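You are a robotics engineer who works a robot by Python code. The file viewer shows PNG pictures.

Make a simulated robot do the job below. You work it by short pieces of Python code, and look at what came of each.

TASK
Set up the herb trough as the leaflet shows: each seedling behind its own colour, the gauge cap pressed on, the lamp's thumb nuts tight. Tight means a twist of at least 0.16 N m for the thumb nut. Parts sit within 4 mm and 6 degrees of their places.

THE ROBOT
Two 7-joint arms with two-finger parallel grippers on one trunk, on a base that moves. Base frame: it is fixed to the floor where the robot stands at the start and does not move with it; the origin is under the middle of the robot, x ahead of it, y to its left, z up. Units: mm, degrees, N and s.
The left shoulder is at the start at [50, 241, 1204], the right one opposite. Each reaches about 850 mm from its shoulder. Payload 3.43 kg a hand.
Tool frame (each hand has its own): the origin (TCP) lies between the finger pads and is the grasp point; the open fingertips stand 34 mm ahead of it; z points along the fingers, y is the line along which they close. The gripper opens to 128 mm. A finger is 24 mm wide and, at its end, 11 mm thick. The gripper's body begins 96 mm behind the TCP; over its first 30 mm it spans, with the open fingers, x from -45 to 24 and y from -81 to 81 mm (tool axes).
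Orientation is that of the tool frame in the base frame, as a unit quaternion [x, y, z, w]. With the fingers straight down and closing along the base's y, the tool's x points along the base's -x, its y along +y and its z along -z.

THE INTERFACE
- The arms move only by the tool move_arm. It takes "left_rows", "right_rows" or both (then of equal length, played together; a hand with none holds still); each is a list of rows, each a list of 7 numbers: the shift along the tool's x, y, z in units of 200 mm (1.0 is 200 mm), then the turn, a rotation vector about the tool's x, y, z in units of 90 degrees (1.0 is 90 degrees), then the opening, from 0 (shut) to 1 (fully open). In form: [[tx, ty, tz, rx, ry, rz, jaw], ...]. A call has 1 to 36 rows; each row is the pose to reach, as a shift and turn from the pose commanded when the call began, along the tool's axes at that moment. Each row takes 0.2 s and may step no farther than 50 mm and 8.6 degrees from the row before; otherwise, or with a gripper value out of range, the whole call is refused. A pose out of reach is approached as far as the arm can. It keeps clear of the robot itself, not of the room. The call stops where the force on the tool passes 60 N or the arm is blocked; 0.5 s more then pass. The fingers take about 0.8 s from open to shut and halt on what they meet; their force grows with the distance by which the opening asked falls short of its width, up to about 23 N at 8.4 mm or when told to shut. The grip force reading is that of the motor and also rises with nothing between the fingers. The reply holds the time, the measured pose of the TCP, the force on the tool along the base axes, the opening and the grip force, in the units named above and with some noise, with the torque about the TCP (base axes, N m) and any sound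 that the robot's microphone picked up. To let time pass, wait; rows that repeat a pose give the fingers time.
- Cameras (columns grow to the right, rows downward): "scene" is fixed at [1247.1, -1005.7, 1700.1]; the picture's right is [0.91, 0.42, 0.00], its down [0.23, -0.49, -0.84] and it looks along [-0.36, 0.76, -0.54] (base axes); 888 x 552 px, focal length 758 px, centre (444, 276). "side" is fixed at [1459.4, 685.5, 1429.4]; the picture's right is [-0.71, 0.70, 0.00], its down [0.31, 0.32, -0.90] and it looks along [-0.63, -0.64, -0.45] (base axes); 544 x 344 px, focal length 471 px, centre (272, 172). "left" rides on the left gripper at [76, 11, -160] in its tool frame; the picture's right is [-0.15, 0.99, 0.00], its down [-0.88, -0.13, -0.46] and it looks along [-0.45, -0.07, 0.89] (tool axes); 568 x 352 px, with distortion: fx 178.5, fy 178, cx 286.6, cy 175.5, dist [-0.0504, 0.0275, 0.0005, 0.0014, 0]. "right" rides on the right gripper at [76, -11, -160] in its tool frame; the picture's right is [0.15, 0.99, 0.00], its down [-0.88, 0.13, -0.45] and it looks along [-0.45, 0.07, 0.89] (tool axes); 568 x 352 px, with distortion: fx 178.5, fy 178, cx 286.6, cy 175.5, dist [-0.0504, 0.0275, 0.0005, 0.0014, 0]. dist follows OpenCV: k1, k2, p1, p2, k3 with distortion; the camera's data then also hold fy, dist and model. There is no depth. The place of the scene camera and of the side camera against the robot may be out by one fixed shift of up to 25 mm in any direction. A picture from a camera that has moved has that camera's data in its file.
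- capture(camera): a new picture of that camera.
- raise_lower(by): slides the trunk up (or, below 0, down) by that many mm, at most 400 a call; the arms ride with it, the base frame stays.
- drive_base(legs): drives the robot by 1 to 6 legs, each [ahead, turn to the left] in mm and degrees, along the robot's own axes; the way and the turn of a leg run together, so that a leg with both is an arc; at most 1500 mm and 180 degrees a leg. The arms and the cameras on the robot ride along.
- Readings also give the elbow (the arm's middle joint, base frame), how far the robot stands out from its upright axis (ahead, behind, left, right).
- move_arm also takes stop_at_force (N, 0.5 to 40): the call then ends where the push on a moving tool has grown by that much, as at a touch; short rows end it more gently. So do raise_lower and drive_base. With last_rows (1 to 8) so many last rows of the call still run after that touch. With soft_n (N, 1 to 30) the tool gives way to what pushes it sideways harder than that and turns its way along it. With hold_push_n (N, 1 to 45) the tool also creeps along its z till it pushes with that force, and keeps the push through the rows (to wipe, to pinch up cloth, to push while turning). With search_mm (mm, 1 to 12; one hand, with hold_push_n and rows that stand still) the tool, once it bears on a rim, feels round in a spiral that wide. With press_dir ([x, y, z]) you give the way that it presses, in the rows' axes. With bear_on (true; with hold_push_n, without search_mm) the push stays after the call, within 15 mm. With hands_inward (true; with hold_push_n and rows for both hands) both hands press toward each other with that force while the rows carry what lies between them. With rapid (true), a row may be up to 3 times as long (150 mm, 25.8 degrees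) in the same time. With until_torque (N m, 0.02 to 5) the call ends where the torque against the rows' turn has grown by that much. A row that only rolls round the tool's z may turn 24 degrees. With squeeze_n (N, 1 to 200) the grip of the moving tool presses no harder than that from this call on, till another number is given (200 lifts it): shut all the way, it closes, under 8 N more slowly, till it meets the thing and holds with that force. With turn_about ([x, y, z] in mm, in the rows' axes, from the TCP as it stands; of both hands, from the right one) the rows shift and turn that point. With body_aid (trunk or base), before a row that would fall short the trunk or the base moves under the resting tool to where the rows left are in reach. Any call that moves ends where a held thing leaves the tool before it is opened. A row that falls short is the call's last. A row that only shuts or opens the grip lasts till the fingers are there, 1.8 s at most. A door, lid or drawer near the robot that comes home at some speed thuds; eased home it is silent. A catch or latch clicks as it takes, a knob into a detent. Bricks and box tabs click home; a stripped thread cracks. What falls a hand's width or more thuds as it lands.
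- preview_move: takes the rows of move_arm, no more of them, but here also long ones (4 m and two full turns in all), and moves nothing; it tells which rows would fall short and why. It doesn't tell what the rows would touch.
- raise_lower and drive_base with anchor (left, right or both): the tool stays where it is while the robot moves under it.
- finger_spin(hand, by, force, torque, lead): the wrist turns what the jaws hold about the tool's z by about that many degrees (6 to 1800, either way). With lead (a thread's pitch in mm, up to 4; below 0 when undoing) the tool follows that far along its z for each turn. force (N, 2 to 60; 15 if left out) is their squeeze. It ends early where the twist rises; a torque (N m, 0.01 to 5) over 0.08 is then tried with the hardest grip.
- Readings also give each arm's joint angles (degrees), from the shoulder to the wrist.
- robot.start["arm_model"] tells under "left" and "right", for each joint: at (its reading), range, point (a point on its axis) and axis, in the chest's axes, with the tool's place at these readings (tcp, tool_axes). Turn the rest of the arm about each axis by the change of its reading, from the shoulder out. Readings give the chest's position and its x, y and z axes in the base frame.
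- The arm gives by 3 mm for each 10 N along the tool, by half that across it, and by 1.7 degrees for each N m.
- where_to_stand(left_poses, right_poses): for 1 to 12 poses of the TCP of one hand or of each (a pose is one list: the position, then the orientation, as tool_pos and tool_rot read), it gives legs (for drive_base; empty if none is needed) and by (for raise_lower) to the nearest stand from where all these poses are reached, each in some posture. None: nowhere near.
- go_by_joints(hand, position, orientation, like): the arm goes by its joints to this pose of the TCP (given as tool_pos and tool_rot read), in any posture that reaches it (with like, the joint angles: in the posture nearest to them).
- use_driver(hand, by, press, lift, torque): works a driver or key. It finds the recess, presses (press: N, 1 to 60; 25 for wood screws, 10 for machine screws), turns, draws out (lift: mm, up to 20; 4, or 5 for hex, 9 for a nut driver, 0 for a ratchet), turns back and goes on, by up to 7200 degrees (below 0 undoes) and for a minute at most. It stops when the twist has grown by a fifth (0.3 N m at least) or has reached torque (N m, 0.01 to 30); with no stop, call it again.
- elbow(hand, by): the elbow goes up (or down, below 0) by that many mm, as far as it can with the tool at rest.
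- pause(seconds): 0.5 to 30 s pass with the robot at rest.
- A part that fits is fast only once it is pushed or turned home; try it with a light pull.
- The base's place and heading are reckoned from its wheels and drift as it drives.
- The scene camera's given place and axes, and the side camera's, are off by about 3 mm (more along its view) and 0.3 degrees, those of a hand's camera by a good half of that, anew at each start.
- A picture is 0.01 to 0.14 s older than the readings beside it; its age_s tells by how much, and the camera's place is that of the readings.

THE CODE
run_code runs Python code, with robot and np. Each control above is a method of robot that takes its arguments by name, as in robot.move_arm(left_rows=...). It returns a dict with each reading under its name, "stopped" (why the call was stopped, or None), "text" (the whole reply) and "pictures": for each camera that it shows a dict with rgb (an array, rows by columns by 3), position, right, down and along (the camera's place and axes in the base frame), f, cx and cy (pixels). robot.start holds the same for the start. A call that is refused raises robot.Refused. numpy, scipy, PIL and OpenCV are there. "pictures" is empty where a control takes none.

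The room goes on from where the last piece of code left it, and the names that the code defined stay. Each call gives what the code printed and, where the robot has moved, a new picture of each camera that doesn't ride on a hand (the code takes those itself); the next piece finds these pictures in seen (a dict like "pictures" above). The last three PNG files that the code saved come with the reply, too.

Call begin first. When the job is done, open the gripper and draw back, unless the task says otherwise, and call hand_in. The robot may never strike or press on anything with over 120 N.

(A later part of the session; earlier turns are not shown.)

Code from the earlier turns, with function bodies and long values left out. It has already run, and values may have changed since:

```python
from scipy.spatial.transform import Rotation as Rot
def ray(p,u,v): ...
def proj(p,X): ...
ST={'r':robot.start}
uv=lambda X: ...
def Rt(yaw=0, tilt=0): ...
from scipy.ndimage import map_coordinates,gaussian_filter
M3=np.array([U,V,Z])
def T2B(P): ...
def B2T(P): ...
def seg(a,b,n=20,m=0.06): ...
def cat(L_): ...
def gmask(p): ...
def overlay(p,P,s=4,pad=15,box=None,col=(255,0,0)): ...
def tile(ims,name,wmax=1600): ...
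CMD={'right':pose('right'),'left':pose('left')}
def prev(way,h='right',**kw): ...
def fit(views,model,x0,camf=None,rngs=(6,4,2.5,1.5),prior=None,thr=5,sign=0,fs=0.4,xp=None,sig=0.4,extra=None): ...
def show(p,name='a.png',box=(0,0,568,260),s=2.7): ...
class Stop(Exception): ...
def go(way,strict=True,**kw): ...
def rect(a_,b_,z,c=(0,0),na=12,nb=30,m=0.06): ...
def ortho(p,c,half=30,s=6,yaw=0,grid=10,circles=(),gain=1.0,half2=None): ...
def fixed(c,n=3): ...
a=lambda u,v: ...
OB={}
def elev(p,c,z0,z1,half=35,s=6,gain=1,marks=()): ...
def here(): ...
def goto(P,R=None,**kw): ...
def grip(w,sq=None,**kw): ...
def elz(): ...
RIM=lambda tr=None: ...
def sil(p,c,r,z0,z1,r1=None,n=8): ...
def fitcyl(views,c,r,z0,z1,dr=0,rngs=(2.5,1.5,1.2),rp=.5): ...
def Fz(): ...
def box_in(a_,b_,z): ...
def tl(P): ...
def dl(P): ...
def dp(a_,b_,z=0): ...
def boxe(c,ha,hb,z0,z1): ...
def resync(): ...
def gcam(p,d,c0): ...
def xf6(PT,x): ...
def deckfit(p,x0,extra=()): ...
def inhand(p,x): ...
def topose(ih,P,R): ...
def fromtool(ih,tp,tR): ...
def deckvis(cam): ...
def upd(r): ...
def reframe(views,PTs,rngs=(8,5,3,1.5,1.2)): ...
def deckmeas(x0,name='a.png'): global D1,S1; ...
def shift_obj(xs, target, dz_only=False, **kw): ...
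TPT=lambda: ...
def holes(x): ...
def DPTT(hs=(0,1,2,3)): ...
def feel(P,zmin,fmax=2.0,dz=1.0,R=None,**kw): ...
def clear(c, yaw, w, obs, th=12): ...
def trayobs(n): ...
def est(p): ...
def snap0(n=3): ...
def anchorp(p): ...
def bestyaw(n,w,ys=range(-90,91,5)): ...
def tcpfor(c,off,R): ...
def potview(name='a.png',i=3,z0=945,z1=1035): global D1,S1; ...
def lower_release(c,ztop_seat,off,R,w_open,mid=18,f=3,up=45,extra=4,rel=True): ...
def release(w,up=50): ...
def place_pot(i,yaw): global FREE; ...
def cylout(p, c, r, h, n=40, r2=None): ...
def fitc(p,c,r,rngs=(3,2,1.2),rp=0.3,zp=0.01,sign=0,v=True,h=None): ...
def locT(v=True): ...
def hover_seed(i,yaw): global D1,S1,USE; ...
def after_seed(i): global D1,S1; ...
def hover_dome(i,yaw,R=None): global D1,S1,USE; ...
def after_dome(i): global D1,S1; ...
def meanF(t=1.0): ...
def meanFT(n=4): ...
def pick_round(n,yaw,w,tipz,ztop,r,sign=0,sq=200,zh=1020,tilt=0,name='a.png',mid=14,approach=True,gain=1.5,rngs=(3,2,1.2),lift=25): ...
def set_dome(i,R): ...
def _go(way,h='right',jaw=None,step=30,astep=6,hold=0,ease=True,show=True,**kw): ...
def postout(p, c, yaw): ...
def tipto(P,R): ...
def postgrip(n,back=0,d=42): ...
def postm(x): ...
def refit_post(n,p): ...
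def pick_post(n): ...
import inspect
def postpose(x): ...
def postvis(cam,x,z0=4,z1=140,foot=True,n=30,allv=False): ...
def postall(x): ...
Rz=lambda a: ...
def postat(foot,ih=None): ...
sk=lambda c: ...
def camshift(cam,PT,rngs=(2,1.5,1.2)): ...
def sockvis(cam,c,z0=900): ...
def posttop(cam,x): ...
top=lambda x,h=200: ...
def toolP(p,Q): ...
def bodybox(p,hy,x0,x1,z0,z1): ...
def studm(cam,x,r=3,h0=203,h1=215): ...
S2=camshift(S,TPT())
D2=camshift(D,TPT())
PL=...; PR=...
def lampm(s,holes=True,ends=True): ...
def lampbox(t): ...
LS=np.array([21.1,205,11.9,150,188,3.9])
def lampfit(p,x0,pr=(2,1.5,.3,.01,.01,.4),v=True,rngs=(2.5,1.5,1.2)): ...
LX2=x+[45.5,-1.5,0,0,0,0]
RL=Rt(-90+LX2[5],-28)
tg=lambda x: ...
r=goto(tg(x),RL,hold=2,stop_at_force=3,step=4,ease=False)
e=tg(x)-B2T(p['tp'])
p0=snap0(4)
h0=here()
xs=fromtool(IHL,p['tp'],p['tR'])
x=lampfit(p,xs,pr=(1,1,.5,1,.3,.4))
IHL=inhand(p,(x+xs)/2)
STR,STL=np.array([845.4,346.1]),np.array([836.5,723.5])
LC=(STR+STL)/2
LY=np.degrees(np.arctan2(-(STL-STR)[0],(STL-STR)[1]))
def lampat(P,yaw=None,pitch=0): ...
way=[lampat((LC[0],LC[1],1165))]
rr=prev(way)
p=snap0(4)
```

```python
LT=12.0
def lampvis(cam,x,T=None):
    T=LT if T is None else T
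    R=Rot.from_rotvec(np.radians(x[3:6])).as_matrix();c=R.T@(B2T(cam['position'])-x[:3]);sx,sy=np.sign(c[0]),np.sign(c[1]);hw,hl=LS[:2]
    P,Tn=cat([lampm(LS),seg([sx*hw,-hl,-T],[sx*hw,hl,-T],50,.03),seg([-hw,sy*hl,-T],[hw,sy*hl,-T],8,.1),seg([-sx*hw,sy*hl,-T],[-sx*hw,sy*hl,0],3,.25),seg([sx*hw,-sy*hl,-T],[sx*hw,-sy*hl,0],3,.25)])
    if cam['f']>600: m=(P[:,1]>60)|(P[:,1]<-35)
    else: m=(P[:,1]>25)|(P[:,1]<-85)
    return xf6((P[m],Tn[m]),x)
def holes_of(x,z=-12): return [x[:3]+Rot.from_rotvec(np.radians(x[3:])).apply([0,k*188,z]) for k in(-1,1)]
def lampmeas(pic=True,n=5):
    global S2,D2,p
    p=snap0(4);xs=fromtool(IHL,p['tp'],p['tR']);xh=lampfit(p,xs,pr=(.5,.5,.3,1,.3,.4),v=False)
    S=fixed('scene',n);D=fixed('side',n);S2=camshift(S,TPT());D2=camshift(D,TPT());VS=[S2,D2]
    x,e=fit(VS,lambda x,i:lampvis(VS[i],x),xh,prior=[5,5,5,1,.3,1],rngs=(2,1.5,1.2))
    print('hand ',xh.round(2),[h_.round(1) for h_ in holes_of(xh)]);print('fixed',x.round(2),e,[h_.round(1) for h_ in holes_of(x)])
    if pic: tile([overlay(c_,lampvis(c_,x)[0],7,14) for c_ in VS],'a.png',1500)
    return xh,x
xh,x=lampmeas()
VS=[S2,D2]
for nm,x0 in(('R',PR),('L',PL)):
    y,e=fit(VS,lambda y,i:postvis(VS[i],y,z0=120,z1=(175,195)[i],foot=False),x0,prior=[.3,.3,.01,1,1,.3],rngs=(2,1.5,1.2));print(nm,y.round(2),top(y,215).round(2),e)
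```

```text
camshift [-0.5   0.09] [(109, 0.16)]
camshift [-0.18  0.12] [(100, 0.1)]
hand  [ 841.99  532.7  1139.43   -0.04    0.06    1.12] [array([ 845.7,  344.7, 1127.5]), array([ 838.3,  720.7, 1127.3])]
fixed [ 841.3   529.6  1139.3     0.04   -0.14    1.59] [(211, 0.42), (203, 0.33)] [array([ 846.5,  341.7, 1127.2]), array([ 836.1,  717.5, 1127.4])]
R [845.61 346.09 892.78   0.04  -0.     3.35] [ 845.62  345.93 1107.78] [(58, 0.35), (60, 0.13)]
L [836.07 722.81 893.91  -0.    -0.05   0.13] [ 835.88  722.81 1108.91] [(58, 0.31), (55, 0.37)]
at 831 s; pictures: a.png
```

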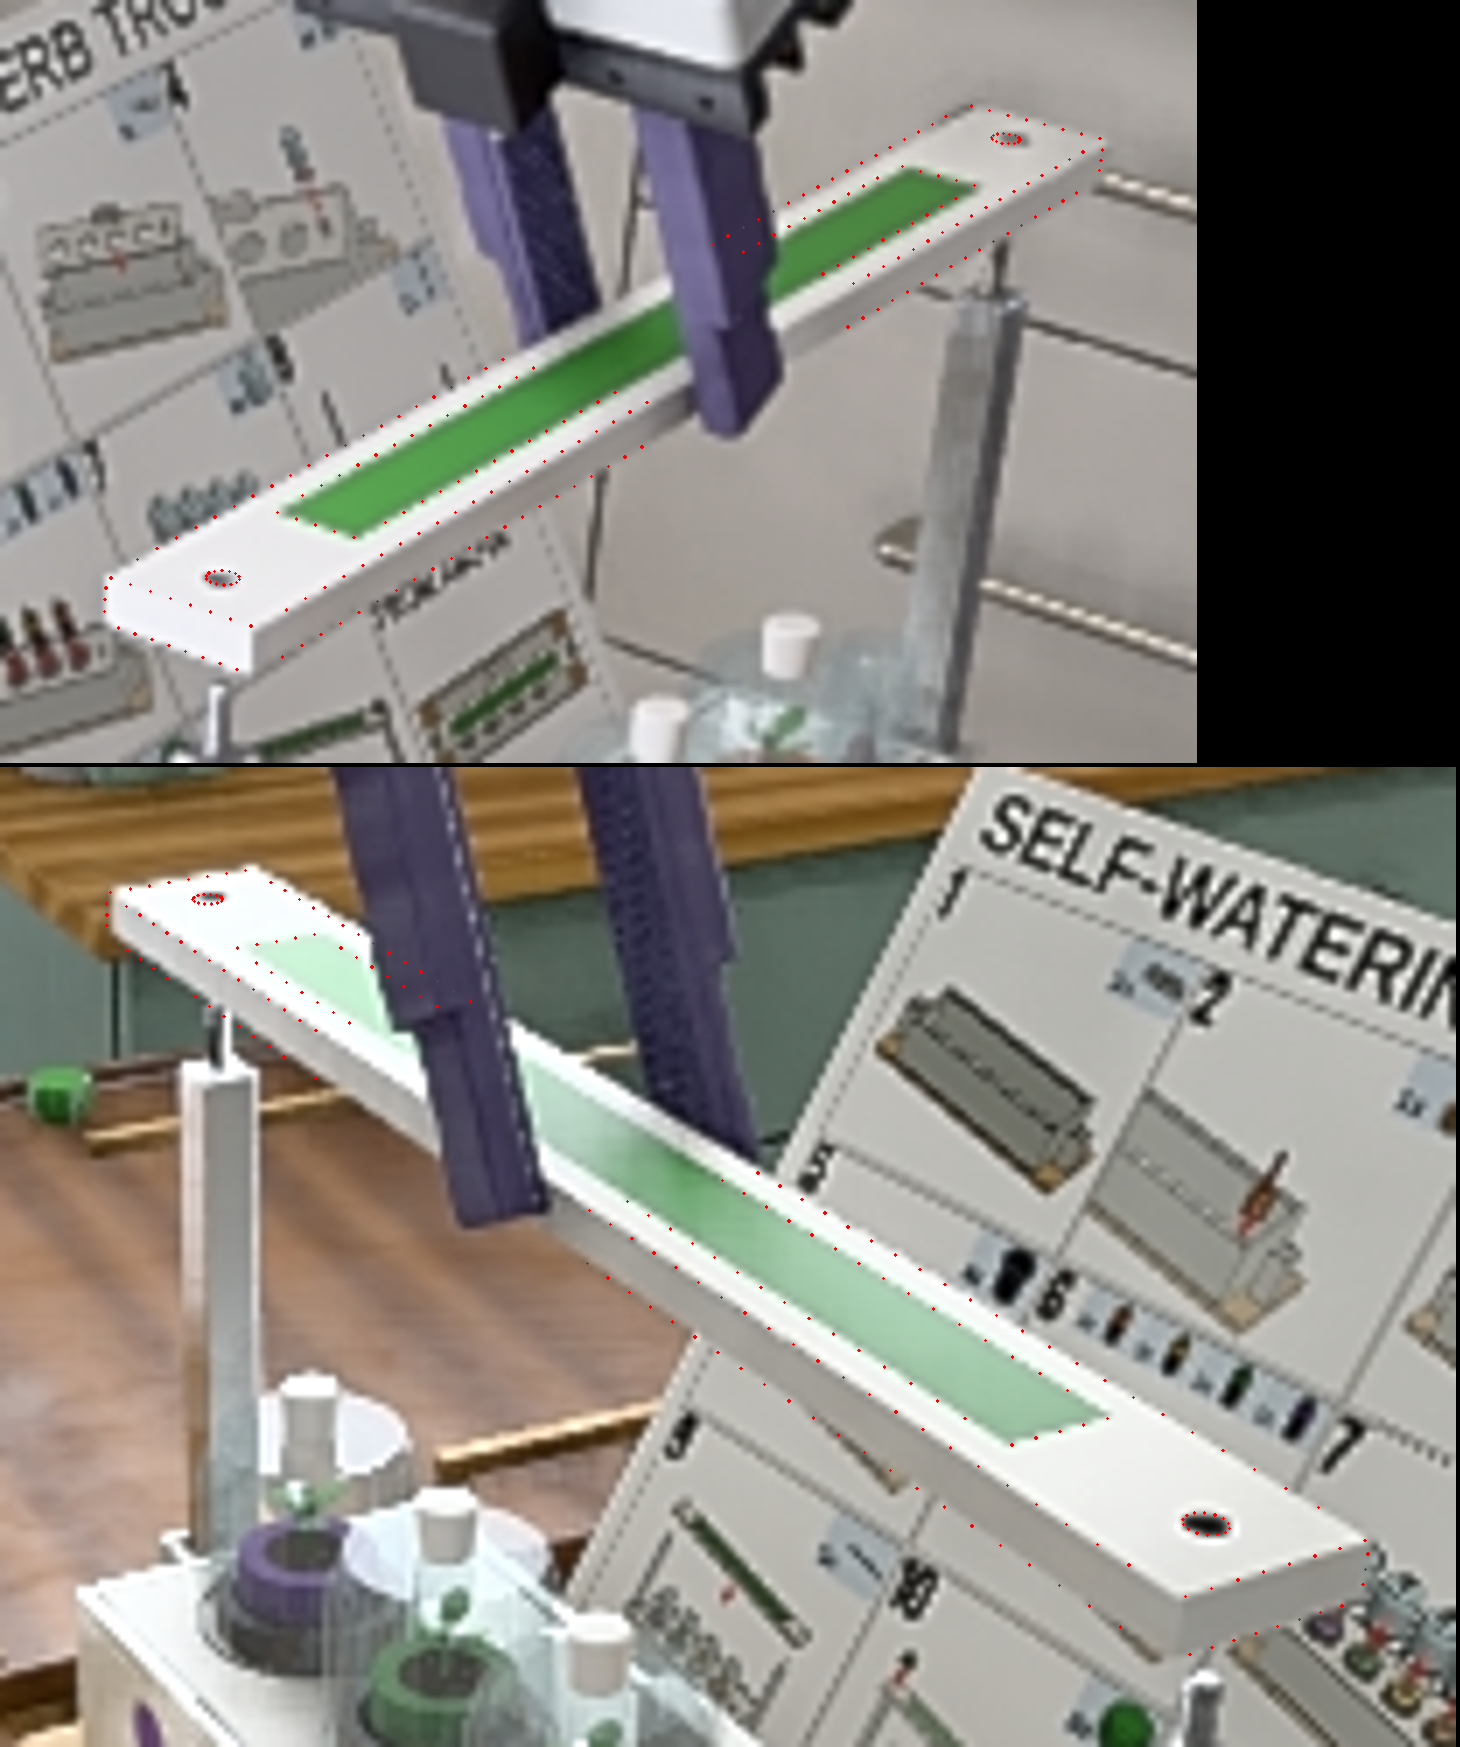

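```python
PR=np.r_[845.6,346.3,893.2,0.04,-0.04,1.8];PL=np.r_[836.3,722.7,893.2,-0.15,0.0,1.2]
print(top(PR,215),top(PL,215))
def posthead(cam,x): return cat([postvis(cam,x,z0=130,z1=196,foot=False,n=16),xf6(rect(8,8,200,na=6,nb=6,m=.15),x),studm(cam,x,3,203,211)])
def lampend(cam,x,k):
    P,Tn=lampvis(cam,x);R=Rot.from_rotvec(np.radians(x[3:6])).as_matrix();m=((P-x[:3])@R)[:,1]*k>120
    return P[m],Tn[m]
def endcams(k):
    x0=PR if k<0 else PL
    return [camshift(c_,posthead(c_,x0)) for c_ in(S2,D2)]
def endfit(cams,x,k):
    d,e=fit(cams,lambda d,i:lampend(cams[i],x+np.r_[d,0,0,0],k),np.zeros(3),prior=[5,5,5],rngs=(2,1.5,1.2));return x+np.r_[d,0,0,0],e
ims=[];EC={}
for k,x0 in((-1,PR),(1,PL)):
    cams=endcams(k);EC[k]=[c_['position'].copy() for c_ in cams];y,e=endfit(cams,x,k);hk=holes_of(y)[(k+1)//2];print(k,hk.round(2),(hk-top(x0,218)).round(2),e)
    ims+=[overlay(c_,np.vstack([lampend(c_,y,k)[0],posthead(c_,x0)[0][16*2:]]),9,8) for c_ in cams]
tile(ims,'a.png',1500)
```

```text
[ 845.45228394  346.14756885 1108.19989522] [ 836.29410587  723.26282689 1108.19926323]
camshift [ 0.11 -0.42] [(58, 0.27)]
camshift [ 0.13 -0.08] [(55, 0.13)]
-1 [ 846.41  341.1  1127.62] [ 0.96 -5.05 16.42] [(69, 0.27), (63, 0.34)]
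camshift [ 0.45 -0.79] [(59, 0.24)]
camshift [0.03 0.09] [(65, 0.28)]
1 [ 837.59  719.12 1128.3 ] [ 1.29 -4.15 17.1 ] [(63, 0.34), (73, 0.2)]
at 831 s; pictures: a.png
```

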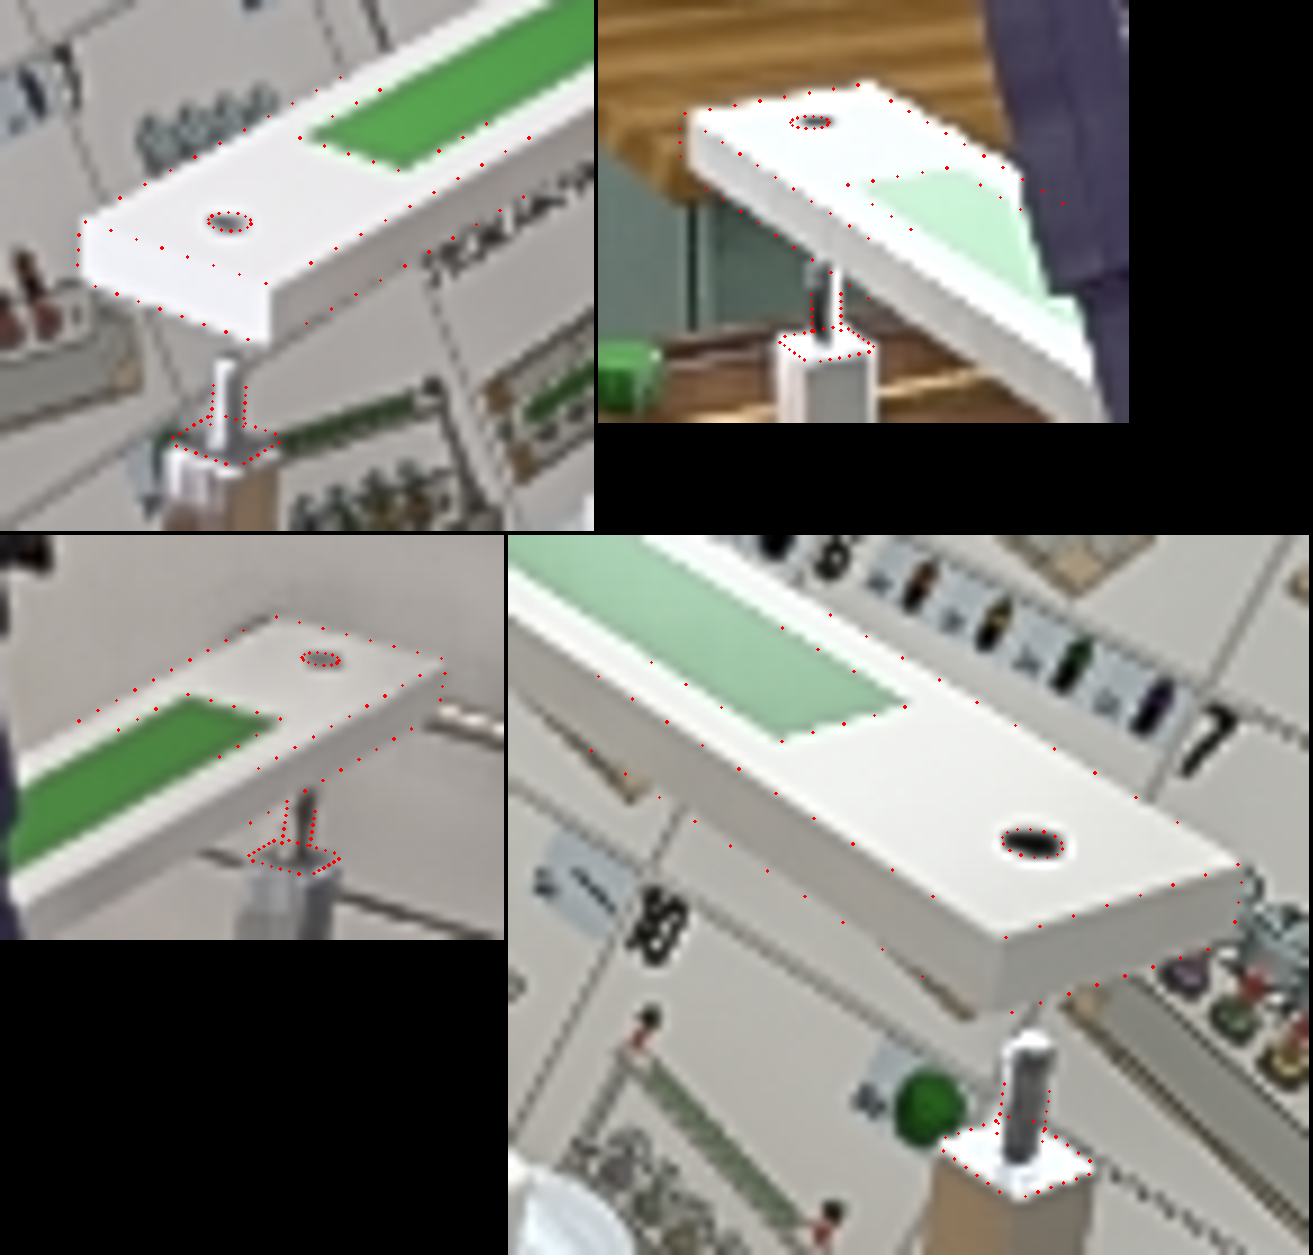

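```python
def lampend2(cam,x,k):
    # 2-D image shift fit of the end's features in one camera -> pixel of hole centre
    PT=lampend(cam,x,k)
    def cf(d,i):
        q=dict(cam);q['cx']=cam['cx']+d[0];q['cy']=cam['cy']+d[1];return q
    gmask(cam);cam['g']=gaussian_filter(cam['rgb'].astype(float),(0.6,0.6,0))
    d,e=fit([cam],lambda d,i:PT,np.zeros(2),camf=cf,prior=[3,3],rngs=(2,1.5,1.2))
    return proj(cam,T2B(holes_of(x,0)[(k+1)//2])[None])[0]+d
def blob(cam,px,rx=4.5,ry=2.8):
    g=cam['rgb'].astype(float).mean(2)
    for _ in range(3):
        X,Y=np.meshgrid(np.arange(int(px[0])-7,int(px[0])+9),np.arange(int(px[1])-5,int(px[1])+7));a=g[Y,X];rr=((X-px[0])/rx)**2+((Y-px[1])/ry)**2
        bg=np.median(a[(rr>1)&(rr<2.2)]);w=np.clip(bg-a-4,0,(bg-a[rr<1].min())*0.6)*(rr<1);px=np.array([(w*X).sum(),(w*Y).sum()])/w.sum()
    return px
def horiz(obs):
    A=[];b=[]
    for cam,px in obs:
        o,d=ray(cam,px) if len(inspect.signature(ray).parameters)==2 else ray(cam,px[0],px[1])
        o,d=B2T(o),B2T(d);e=np.array([d[1],-d[0]]);e/=np.linalg.norm(e);A.append(e);b.append(e@o[:2])
    return np.linalg.solve(A,b)
def holeoff(x,v=True):
    out=[];VS=[S2,D2]
    for k,x0 in((-1,PR),(1,PL)):
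        y,e=fit(VS,lambda y,i:postvis(VS[i],y,z0=120,z1=(172,185)[i],foot=False),x0,prior=[.6,.6,.01,.15,.15,.3],rngs=(2,1.5,1.2));st=top(y,160)+top(x0,218)-top(x0,160)
        pe=[lampend2(c_,x,k) for c_ in VS];pb=[blob(c_,q_) for c_,q_ in zip(VS,pe)]
        a,b=horiz(list(zip(VS,pe))),horiz(list(zip(VS,pb)))
        if v: print(k,'stud',st[:2].round(2),'edges',(a-st[:2]).round(2),'blob',(b-st[:2]).round(2))
        out.append((a+b)/2-st[:2])
    return out
o=holeoff(x)
```

```text
-1 stud [845.59 345.92] edges [ 0.17 -3.1 ] blob [-0.26 -3.9 ]
1 stud [835.88 723.22] edges [ 1.9  -3.55] blob [ 1.97 -3.6 ]
at 831 s; pictures: none, as the robot has not moved
```

```python
def lampcorr(o,dz=0,dp=0,g=1,**kw):
    d=-(o[0]+o[1])/2*g;dy=np.degrees((o[1][0]-o[0][0])/376)*g;print('corr',d.round(2),round(dy,3))
    c=here()+M3@CMD['right'][1]@IHL[0]
    return shift_obj(np.r_[c,0,0,0],np.r_[c+[d[0],d[1],dz],dp,0,dy],**kw)
lampcorr(o,dz=-11,step=4,hold=2)
xh,x=lampmeas(False);o=holeoff(x)
tile([elev(c_,top(x0),1080,1150,35,6) for x0 in(PR,PL) for c_ in(S2,D2)],'a.png',1700)
```

```text
corr [-0.95  3.54] 0.302
t=832.0 uvz=[ 841.6  524.5 1146.9] yaw=-88.6 z=[-0.011  0.474 -0.881] F=[ 0.4 -0.3 -1.8] T=[-0.06 -0.01 -0.01] w=41.5 gf=23.2 el=[ 653.  186. 1310.] q=[ 110.   36. -100.   72.  122.  -75.  141.] chz=1223.5 stop=None
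camshift [-0.49  0.08] [(107, 0.14)]
camshift [-0.16  0.14] [(100, 0.1)]
hand  [ 840.92  537.2  1128.87   -0.01    0.05    1.54] [array([ 845.9,  349.3, 1116.9]), array([ 835.9,  725.1, 1116.8])]
fixed [ 840.26  534.07 1128.12    0.08   -0.08    1.88] [(217, 0.39), (198, 0.27)] [array([ 846.5,  346.2, 1115.8]), array([ 834.1,  722. , 1116.4])]
-1 stud [845.59 345.97] edges [0.32 1.23] blob [-0.31 -0.81]
1 stud [835.9  723.27] edges [-0.6   0.26] blob [-0.42  0.62]
at 832 s; pictures: scene, side, a.png
```

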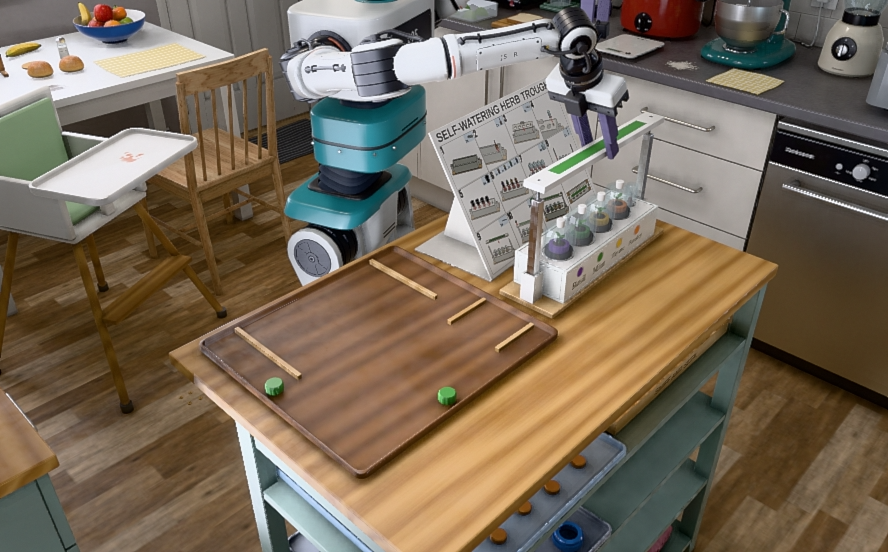

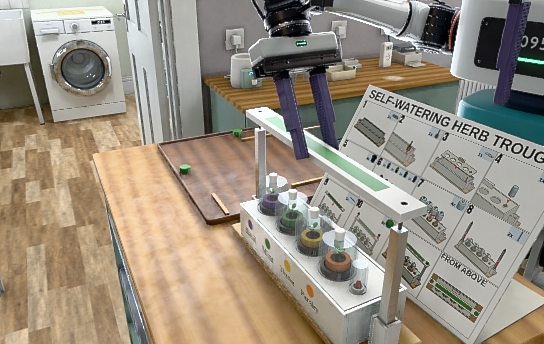

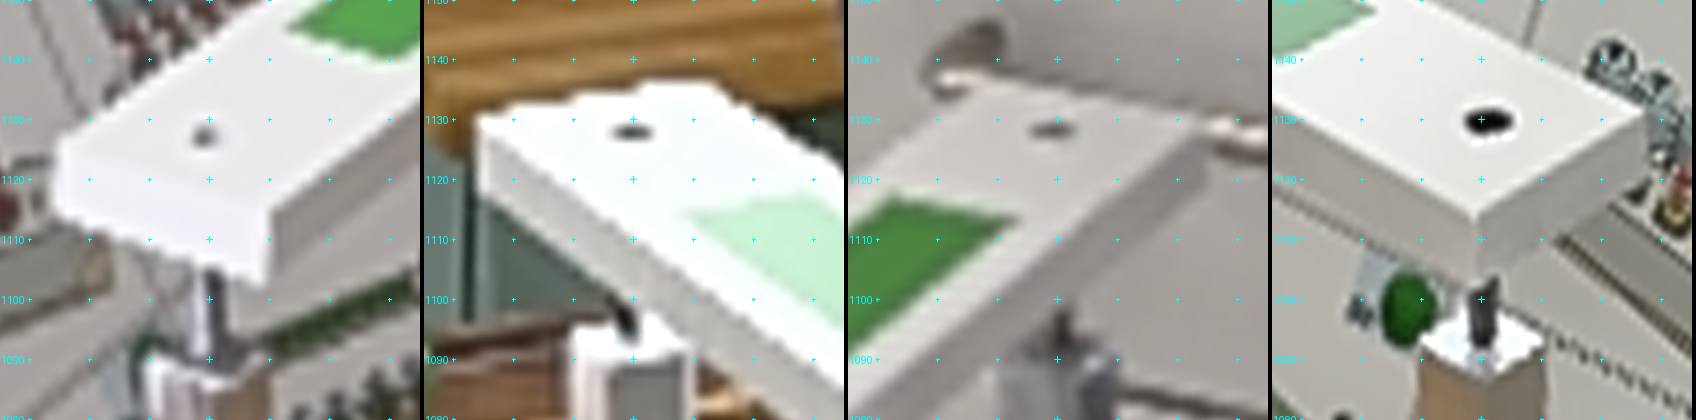

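```python
goto(here()+[0.15,-0.7,0],hold=2,show=False)
F0,T0=meanFT(4);print(F0.round(2),T0.round(3))
h=here()
for dz in np.arange(3,15.1,1.5):
    r=goto(h-[0,0,dz],step=1.5,ease=False,hold=2,show=False)
    F,T_=meanFT(1);print(dz,uv(r['right_tool_pos']),(F-F0).round(2),(T_-T0).round(3),r['stopped'])
    if abs((T_-T0)[0])>0.11 or (F-F0)[2]>2.5: break
xh,x=lampmeas(False);o=holeoff(x)
tile([elev(c_,top(x0),1080,1150,35,6) for x0 in(PR,PL) for c_ in(S2,D2)],'a.png',1700)
```

```text
[ 0.35  0.21 -1.55] [-0.007  0.014  0.015]
3.0 [ 842.   522.6 1143.5] [ 0.12 -0.38  0.45] [-0.015 -0.01  -0.075] None
4.5 [ 841.4  522.8 1142.8] [ 0.    0.   -0.35] [-0.015 -0.01  -0.015] None
6.0 [ 841.9  522.5 1141.7] [-0.91  0.56 -0.55] [-0.025 -0.013 -0.015] None
7.5 [ 842.5  523.4 1139.7] [ 0.09 -0.29 -0.05] [-0.044 -0.019 -0.055] None
9.0 [ 841.7  522.7 1136.7] [-0.07 -0.13 -0.55] [ 0.    -0.026 -0.055] None
10.5 [ 841.7  522.7 1136.6] [-1.24 -0.38 -0.35] [-0.006 -0.007  0.015] None
12.0 [ 842.1  523.6 1136.1] [-0.64 -0.3   0.15] [-0.015 -0.01  -0.015] None
13.5 [ 841.   522.9 1134.4] [-0.76 -0.24 -0.15] [-0.028 -0.003  0.005] None
15.0 [ 840.4  523.4 1132.3] [ 0.4  -0.61 -0.45] [-0.041 -0.028  0.005] None
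camshift [-0.43  0.04] [(108, 0.15)]
camshift [-0.18  0.14] [(100, 0.1)]
hand  [ 841.09  537.19 1113.76   -0.03    0.01    1.53] [array([ 846.1,  349.3, 1101.8]), array([ 836.1,  725.1, 1101.7])]
fixed [ 840.27  533.91 1112.74    0.09   -0.16    1.87] [(220, 0.32), (205, 0.26)] [array([ 846.4,  346. , 1100.4]), array([ 834.2,  721.8, 1101. ])]
-1 stud [845.61 346.03] edges [0.56 0.51] blob [ 0.4  -0.06]
1 stud [835.92 723.36] edges [-0.64 -0.04] blob [-0.98 -0.12]
at 846 s; pictures: scene, side, a.png
```

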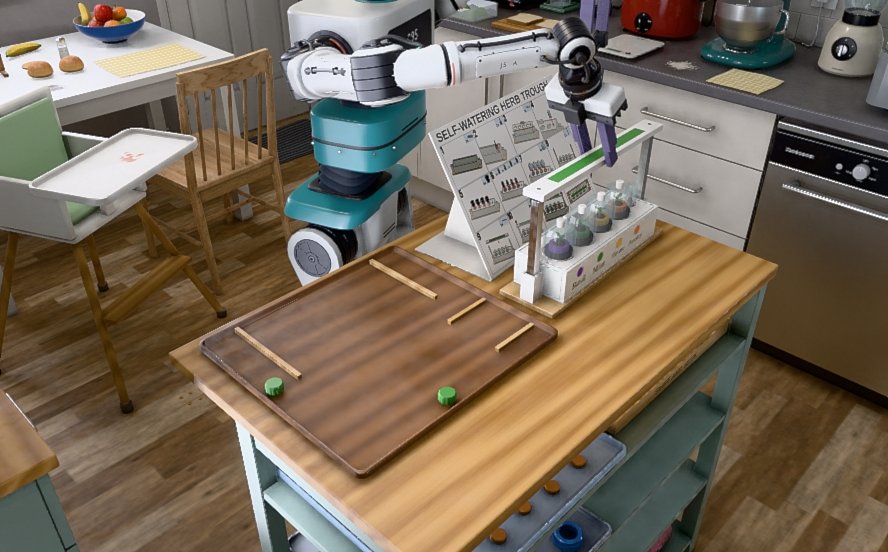

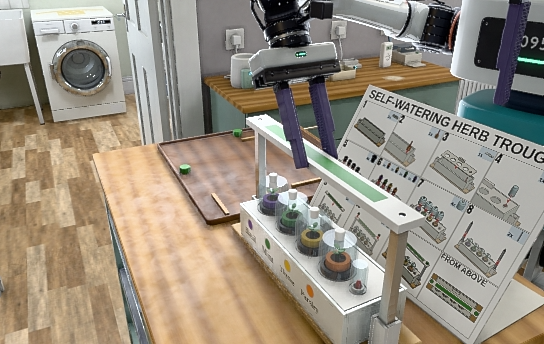

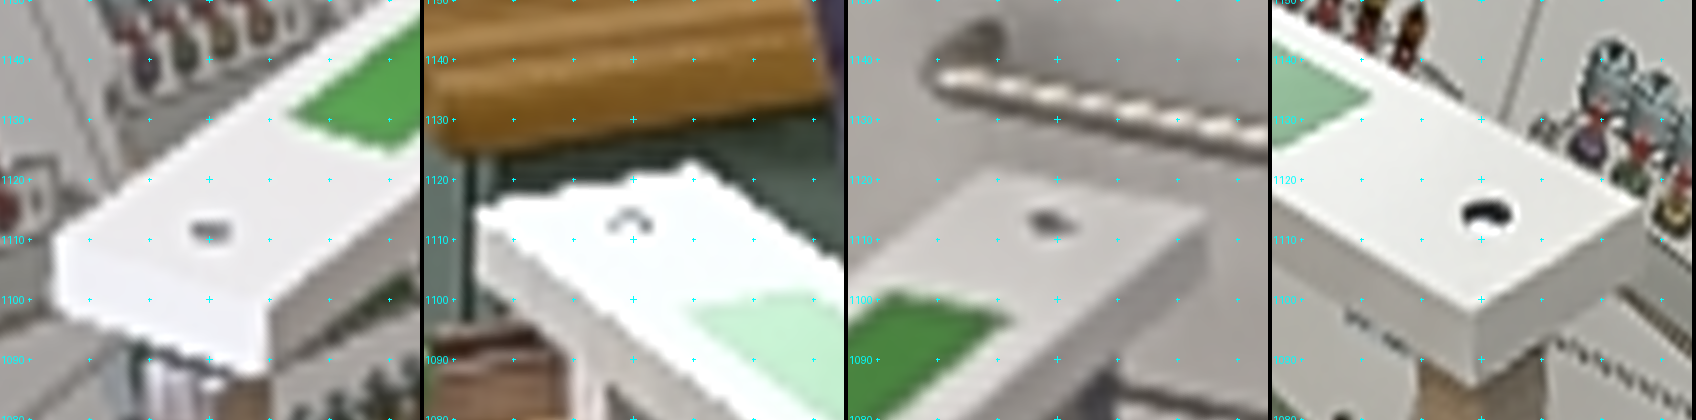

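```python
for dz in np.arange(18,30.1,1.5):
    r=goto(h-[0,0,dz],step=1.5,ease=False,hold=2,show=False)
    F,T_=meanFT(1);print(dz,uv(r['right_tool_pos']),(F-F0).round(2),(T_-T0).round(3),r['stopped'])
    if (F-F0)[2]>3: break
assert (F-F0)[2]>2.5
grip(64,200)
r=goto(here()+[0,-10,45],step=8,hold=2)
p=snap0(4);x=lampfit(p,np.r_[LC,1105.3,0,0,LY],pr=(2,3,1,.2,.1,.5))
S=fixed('scene',4);D=fixed('side',4);S2=camshift(S,TPT());D2=camshift(D,TPT())
tile([elev(c_,top(x0),1070,1130,35,6) for x0 in(PR,PL) for c_ in(S2,D2)],'a.png',1700);show(p,'b.png')
```

```text
18.0 [ 841.5  522.5 1128.2] [ 0.18 -0.57  0.15] [-0.025 -0.013 -0.035] None
19.5 [ 841.3  524.6 1128. ] [-0.57 -0.18  0.05] [ 0.004 -0.004  0.015] None
21.0 [ 842.3  524.3 1126.4] [ 0.2  -0.98 -0.65] [0.01  0.008 0.005] None
22.5 [ 842.2  523.6 1125.3] [-0.37 -0.85  0.35] [ 0.007 -0.014 -0.035] None
24.0 [ 842.3  524.4 1124.1] [ 0.55 -0.77  0.55] [-0.063 -0.025 -0.035] None
25.5 [ 842.   524.3 1124.1] [-0.6  -0.08  4.55] [-0.076 -0.05  -0.025] None
t=855.5 uvz=[ 842.1  524.1 1124.1] yaw=-88.6 z=[-0.011  0.474 -0.881] F=[0.7 1.  0.1] T=[0.01 0.   0.  ] w=63.3 gf=0.1 el=[ 657.  180. 1301.] q=[ 108.   37. -101.   73.  121.  -72.  141.] chz=1224.4 stop=None
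t=857.6 uvz=[ 842.9  513.3 1167.3] yaw=-88.6 z=[-0.011  0.474 -0.881] F=[0.1 0.3 0. ] T=[-0.03  0.01 -0.02] w=63.3 gf=0.1 el=[ 651.  183. 1318.] q=[112.  37. -99.  70. 122. -78. 141.] chz=1224.4 stop=None
lamp [ 841.47  536.97 1104.05    0.04    0.01    1.41] [(149, 0.14)]
camshift [-0.27 -0.07] [(108, 0.16)]
camshift [-0.19  0.13] [(100, 0.1)]
at 858 s; pictures: scene, side, a.png, b.png
```

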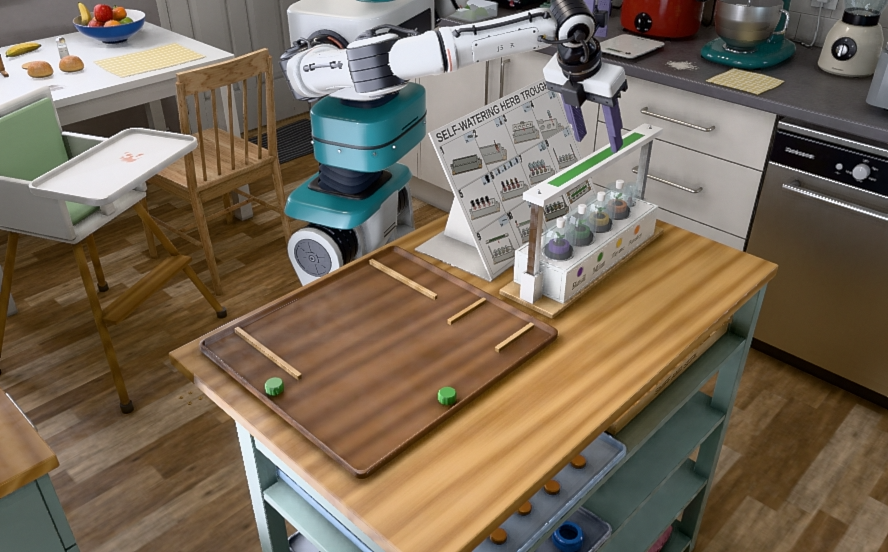

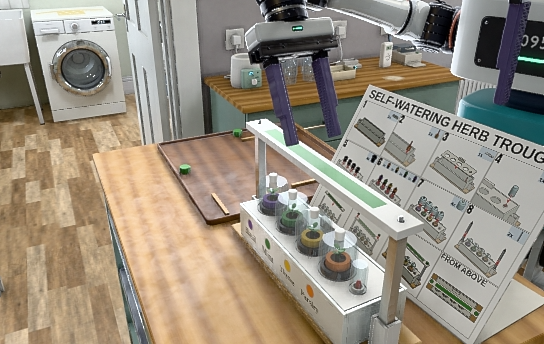

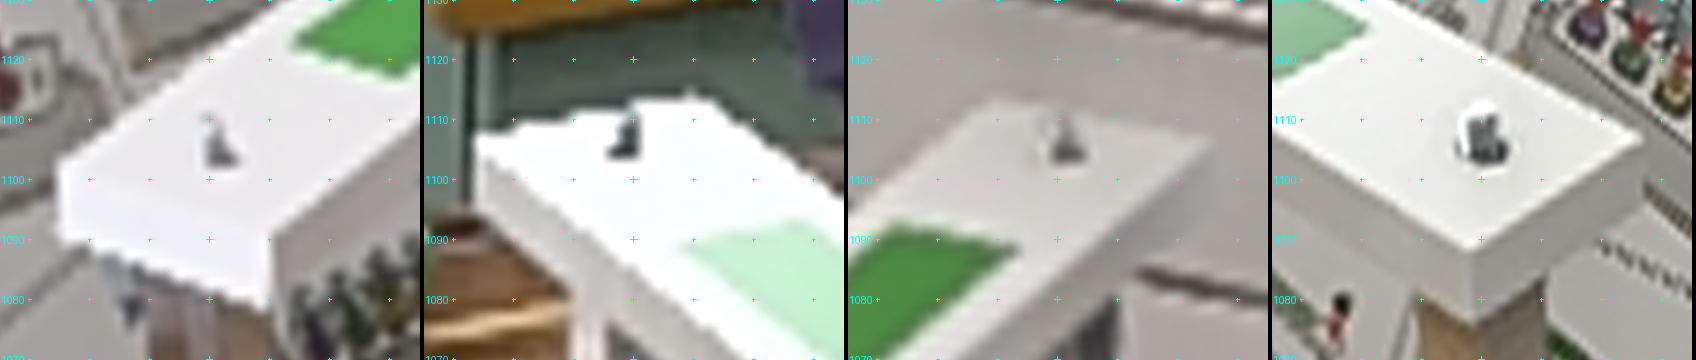

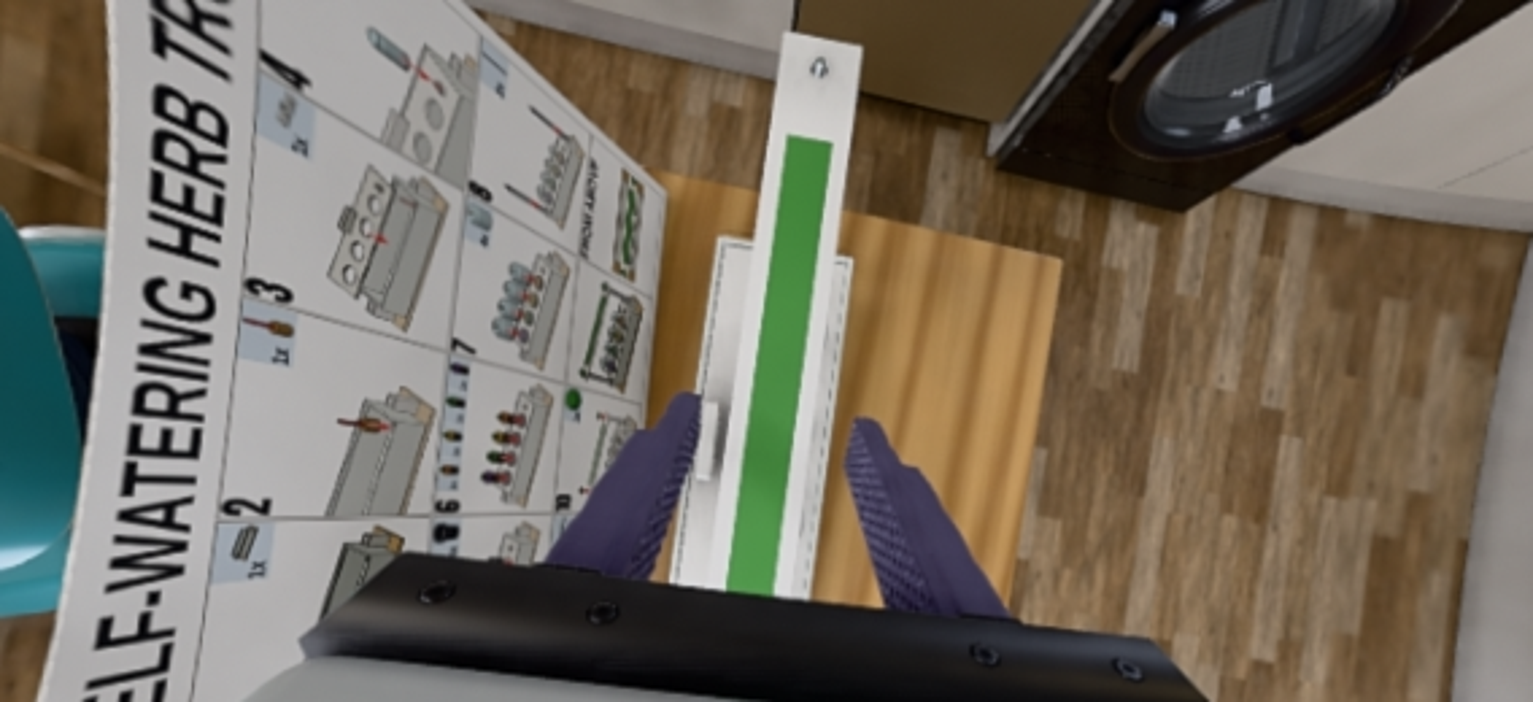

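```python
LAMP=x.copy();LAMP[1]=535.2;LAMP[2]=1105.2
go([(T2B((843,490,1195)),RL),(T2B((850,200,1195)),Rt(-90,-15))],step=30,jaw=46/128)
n1=np.array(OB['nut1']);RN=Rt(-91,0)
way=[(T2B((760,-40,1080)),RN),(T2B((n1[0],n1[1]-45,985)),RN)]
rr=prev(way);assert 'every row' in rr['text']
go(way,step=25,hold=2)
p=snap0(4);show(p,'a.png');tile([ortho(p,n1,25,12,circles=(14,)),ortho(p,n1*[1,1,0]+[0,0,885],25,12,circles=(14,))],'b.png')
print([l for l in ST['r']['text'].split('\n') if l.startswith('trunk')])
```

```text
t=860.9 uvz=[ 851.4  197.2 1196.4] yaw=-90.1 z=[-0.     0.266 -0.964] F=[ 0.4 -0.3  0.5] T=[ 0.01 -0.03 -0.01] w=45.4 gf=0.1 el=[ 580.   57. 1311.] q=[ 123.   62. -103.   63.  112. -106.  115.] chz=1227.3 stop=None
every row is in reach
t=866.0 uvz=[ 701.2 -162.4  985.5] yaw=-90.9 z=[ 0.003  0.008 -1.   ] F=[-0.1  0.5  0.5] T=[0.01 0.   0.01] w=45.4 gf=0.1 el=[ 427.  -39. 1192.] q=[ 121.  103. -110.   62.   80.  -96.   70.] chz=1222.7 stop=None
['trunk travel left (down, up): [-397.0, 4.0]']
at 866 s; pictures: scene, side, a.png, b.png
```

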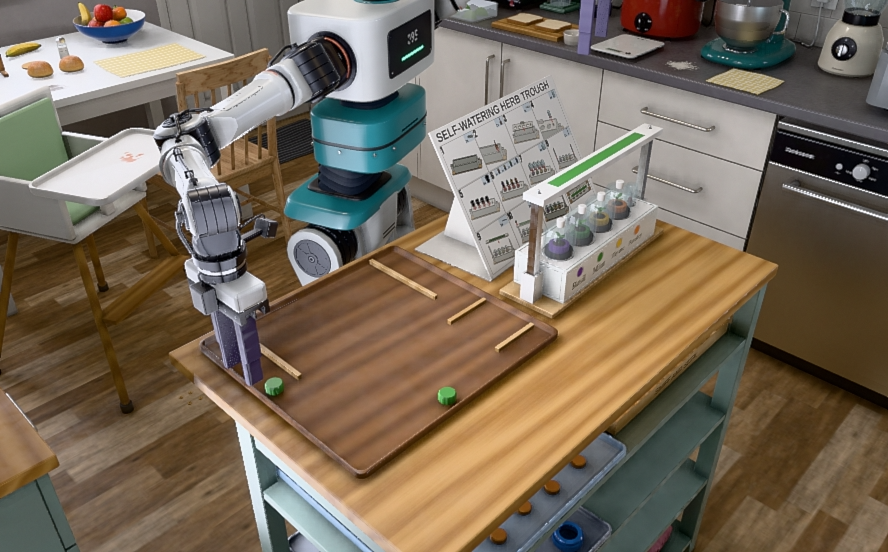

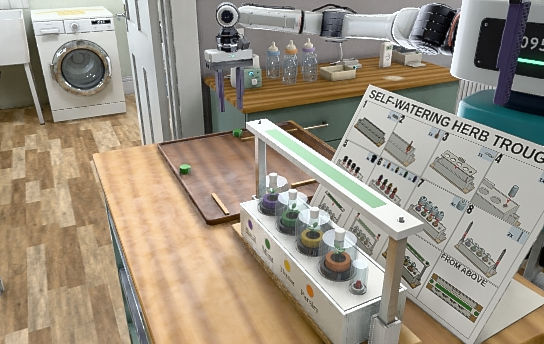

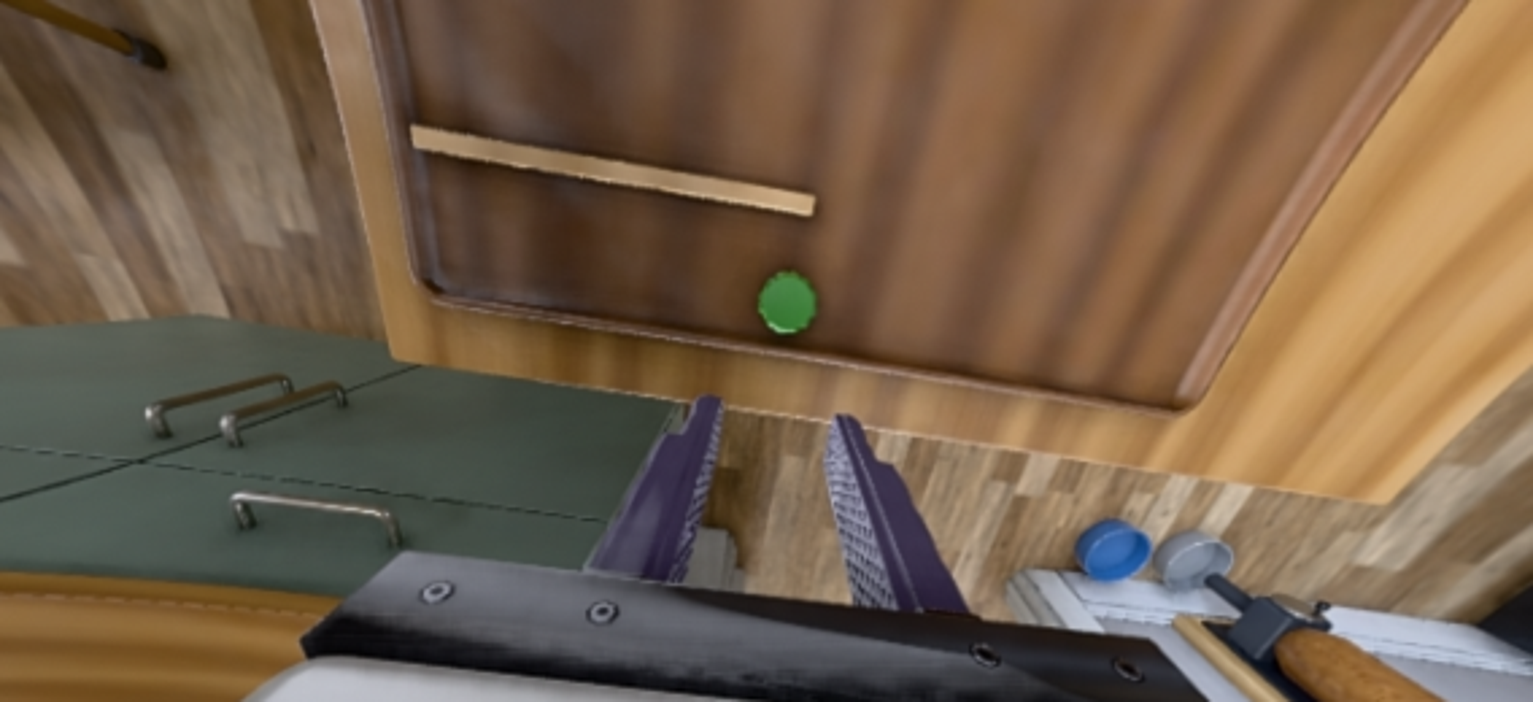

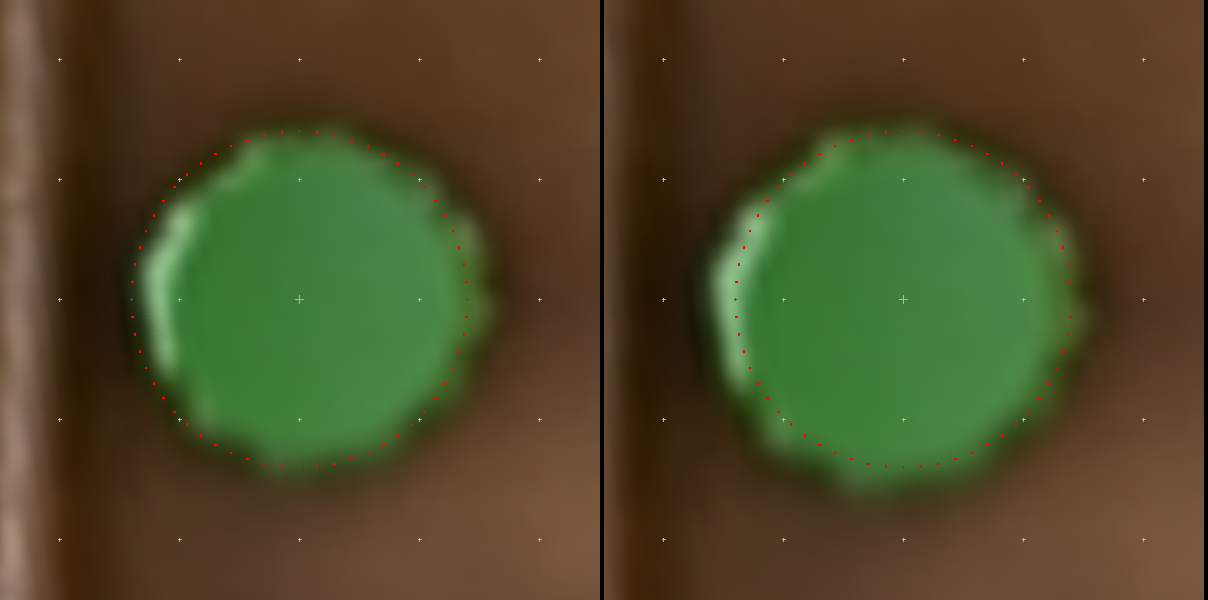

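```python
def greenview(p):
    q=dict(p);a=gaussian_filter(p['rgb'].astype(float),(0.5,0.5,0));q['g']=((a[...,1]-a[...,0])*1.0)[...,None];gmask(p);q['mask']=p['mask'];return q
NH=15.5
def nutfit(p,c,v=True,zp=0.01,rngs=(2.5,1.5,1.2)):
    q=greenview(p);x,e=fit([q],lambda x,i:cylout(q,x[:3],x[3],NH),np.r_[c[:3],13.6],prior=[5,5,zp,.3],rngs=rngs,thr=4)
    if v: print('nut',x.round(2),e)
    return x
def pick_nut(c,R):
    p=snap0();x=nutfit(p,c);anchorp(p)
    goto([x[0],x[1],910+34],R,hold=2,step=12,show=False)
    p=snap0();x=nutfit(p,x);anchorp(p)
    r=goto([x[0],x[1],889+34],R,hold=2,stop_at_force=3,step=4,ease=False)
    if r['stopped']: raise Stop('touch')
    for it in range(4):
        p=snap0();x=nutfit(p,x);e=np.r_[x[:2],889+34]-B2T(p['tp']);print('err',e.round(2))
        if (abs(e[2])<1 and np.linalg.norm(e[:2])<0.45) or it==3: break
        goto(here()+e*[1,1,.8],hold=2,show=False)
    return p,x
p,x=pick_nut(n1,RN)
tile([overlay(p,cylout(p,x[:3],x[3],NH)[0],12,14),ortho(p,x[:3],25,12,circles=(13.6,))],'a.png')
```

```text
nut [ 701.76 -116.05  900.8    13.59] [(40, 0.07)]
nut [ 701.8  -117.45  900.8    13.43] [(40, 0.13)]
t=870.0 uvz=[ 700.1 -116.6  923.3] yaw=-91.0 z=[ 0.001  0.004 -1.   ] F=[-0.2  0.4  0.5] T=[-0.01 -0.01 -0.02] w=45.4 gf=0.1 el=[ 411.  -41. 1177.] q=[ 123.  107. -122.   74.   82.  -87.   80.] chz=1225.9 stop=None
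nut [ 701.2  -117.06  900.8    13.35] [(40, 0.14)]
err [ 0.57 -1.09 -0.08]
nut [ 701.83 -117.34  900.8    13.22] [(40, 0.19)]
err [-0.18  0.31  0.05]
at 871 s; pictures: scene, side, a.png
```

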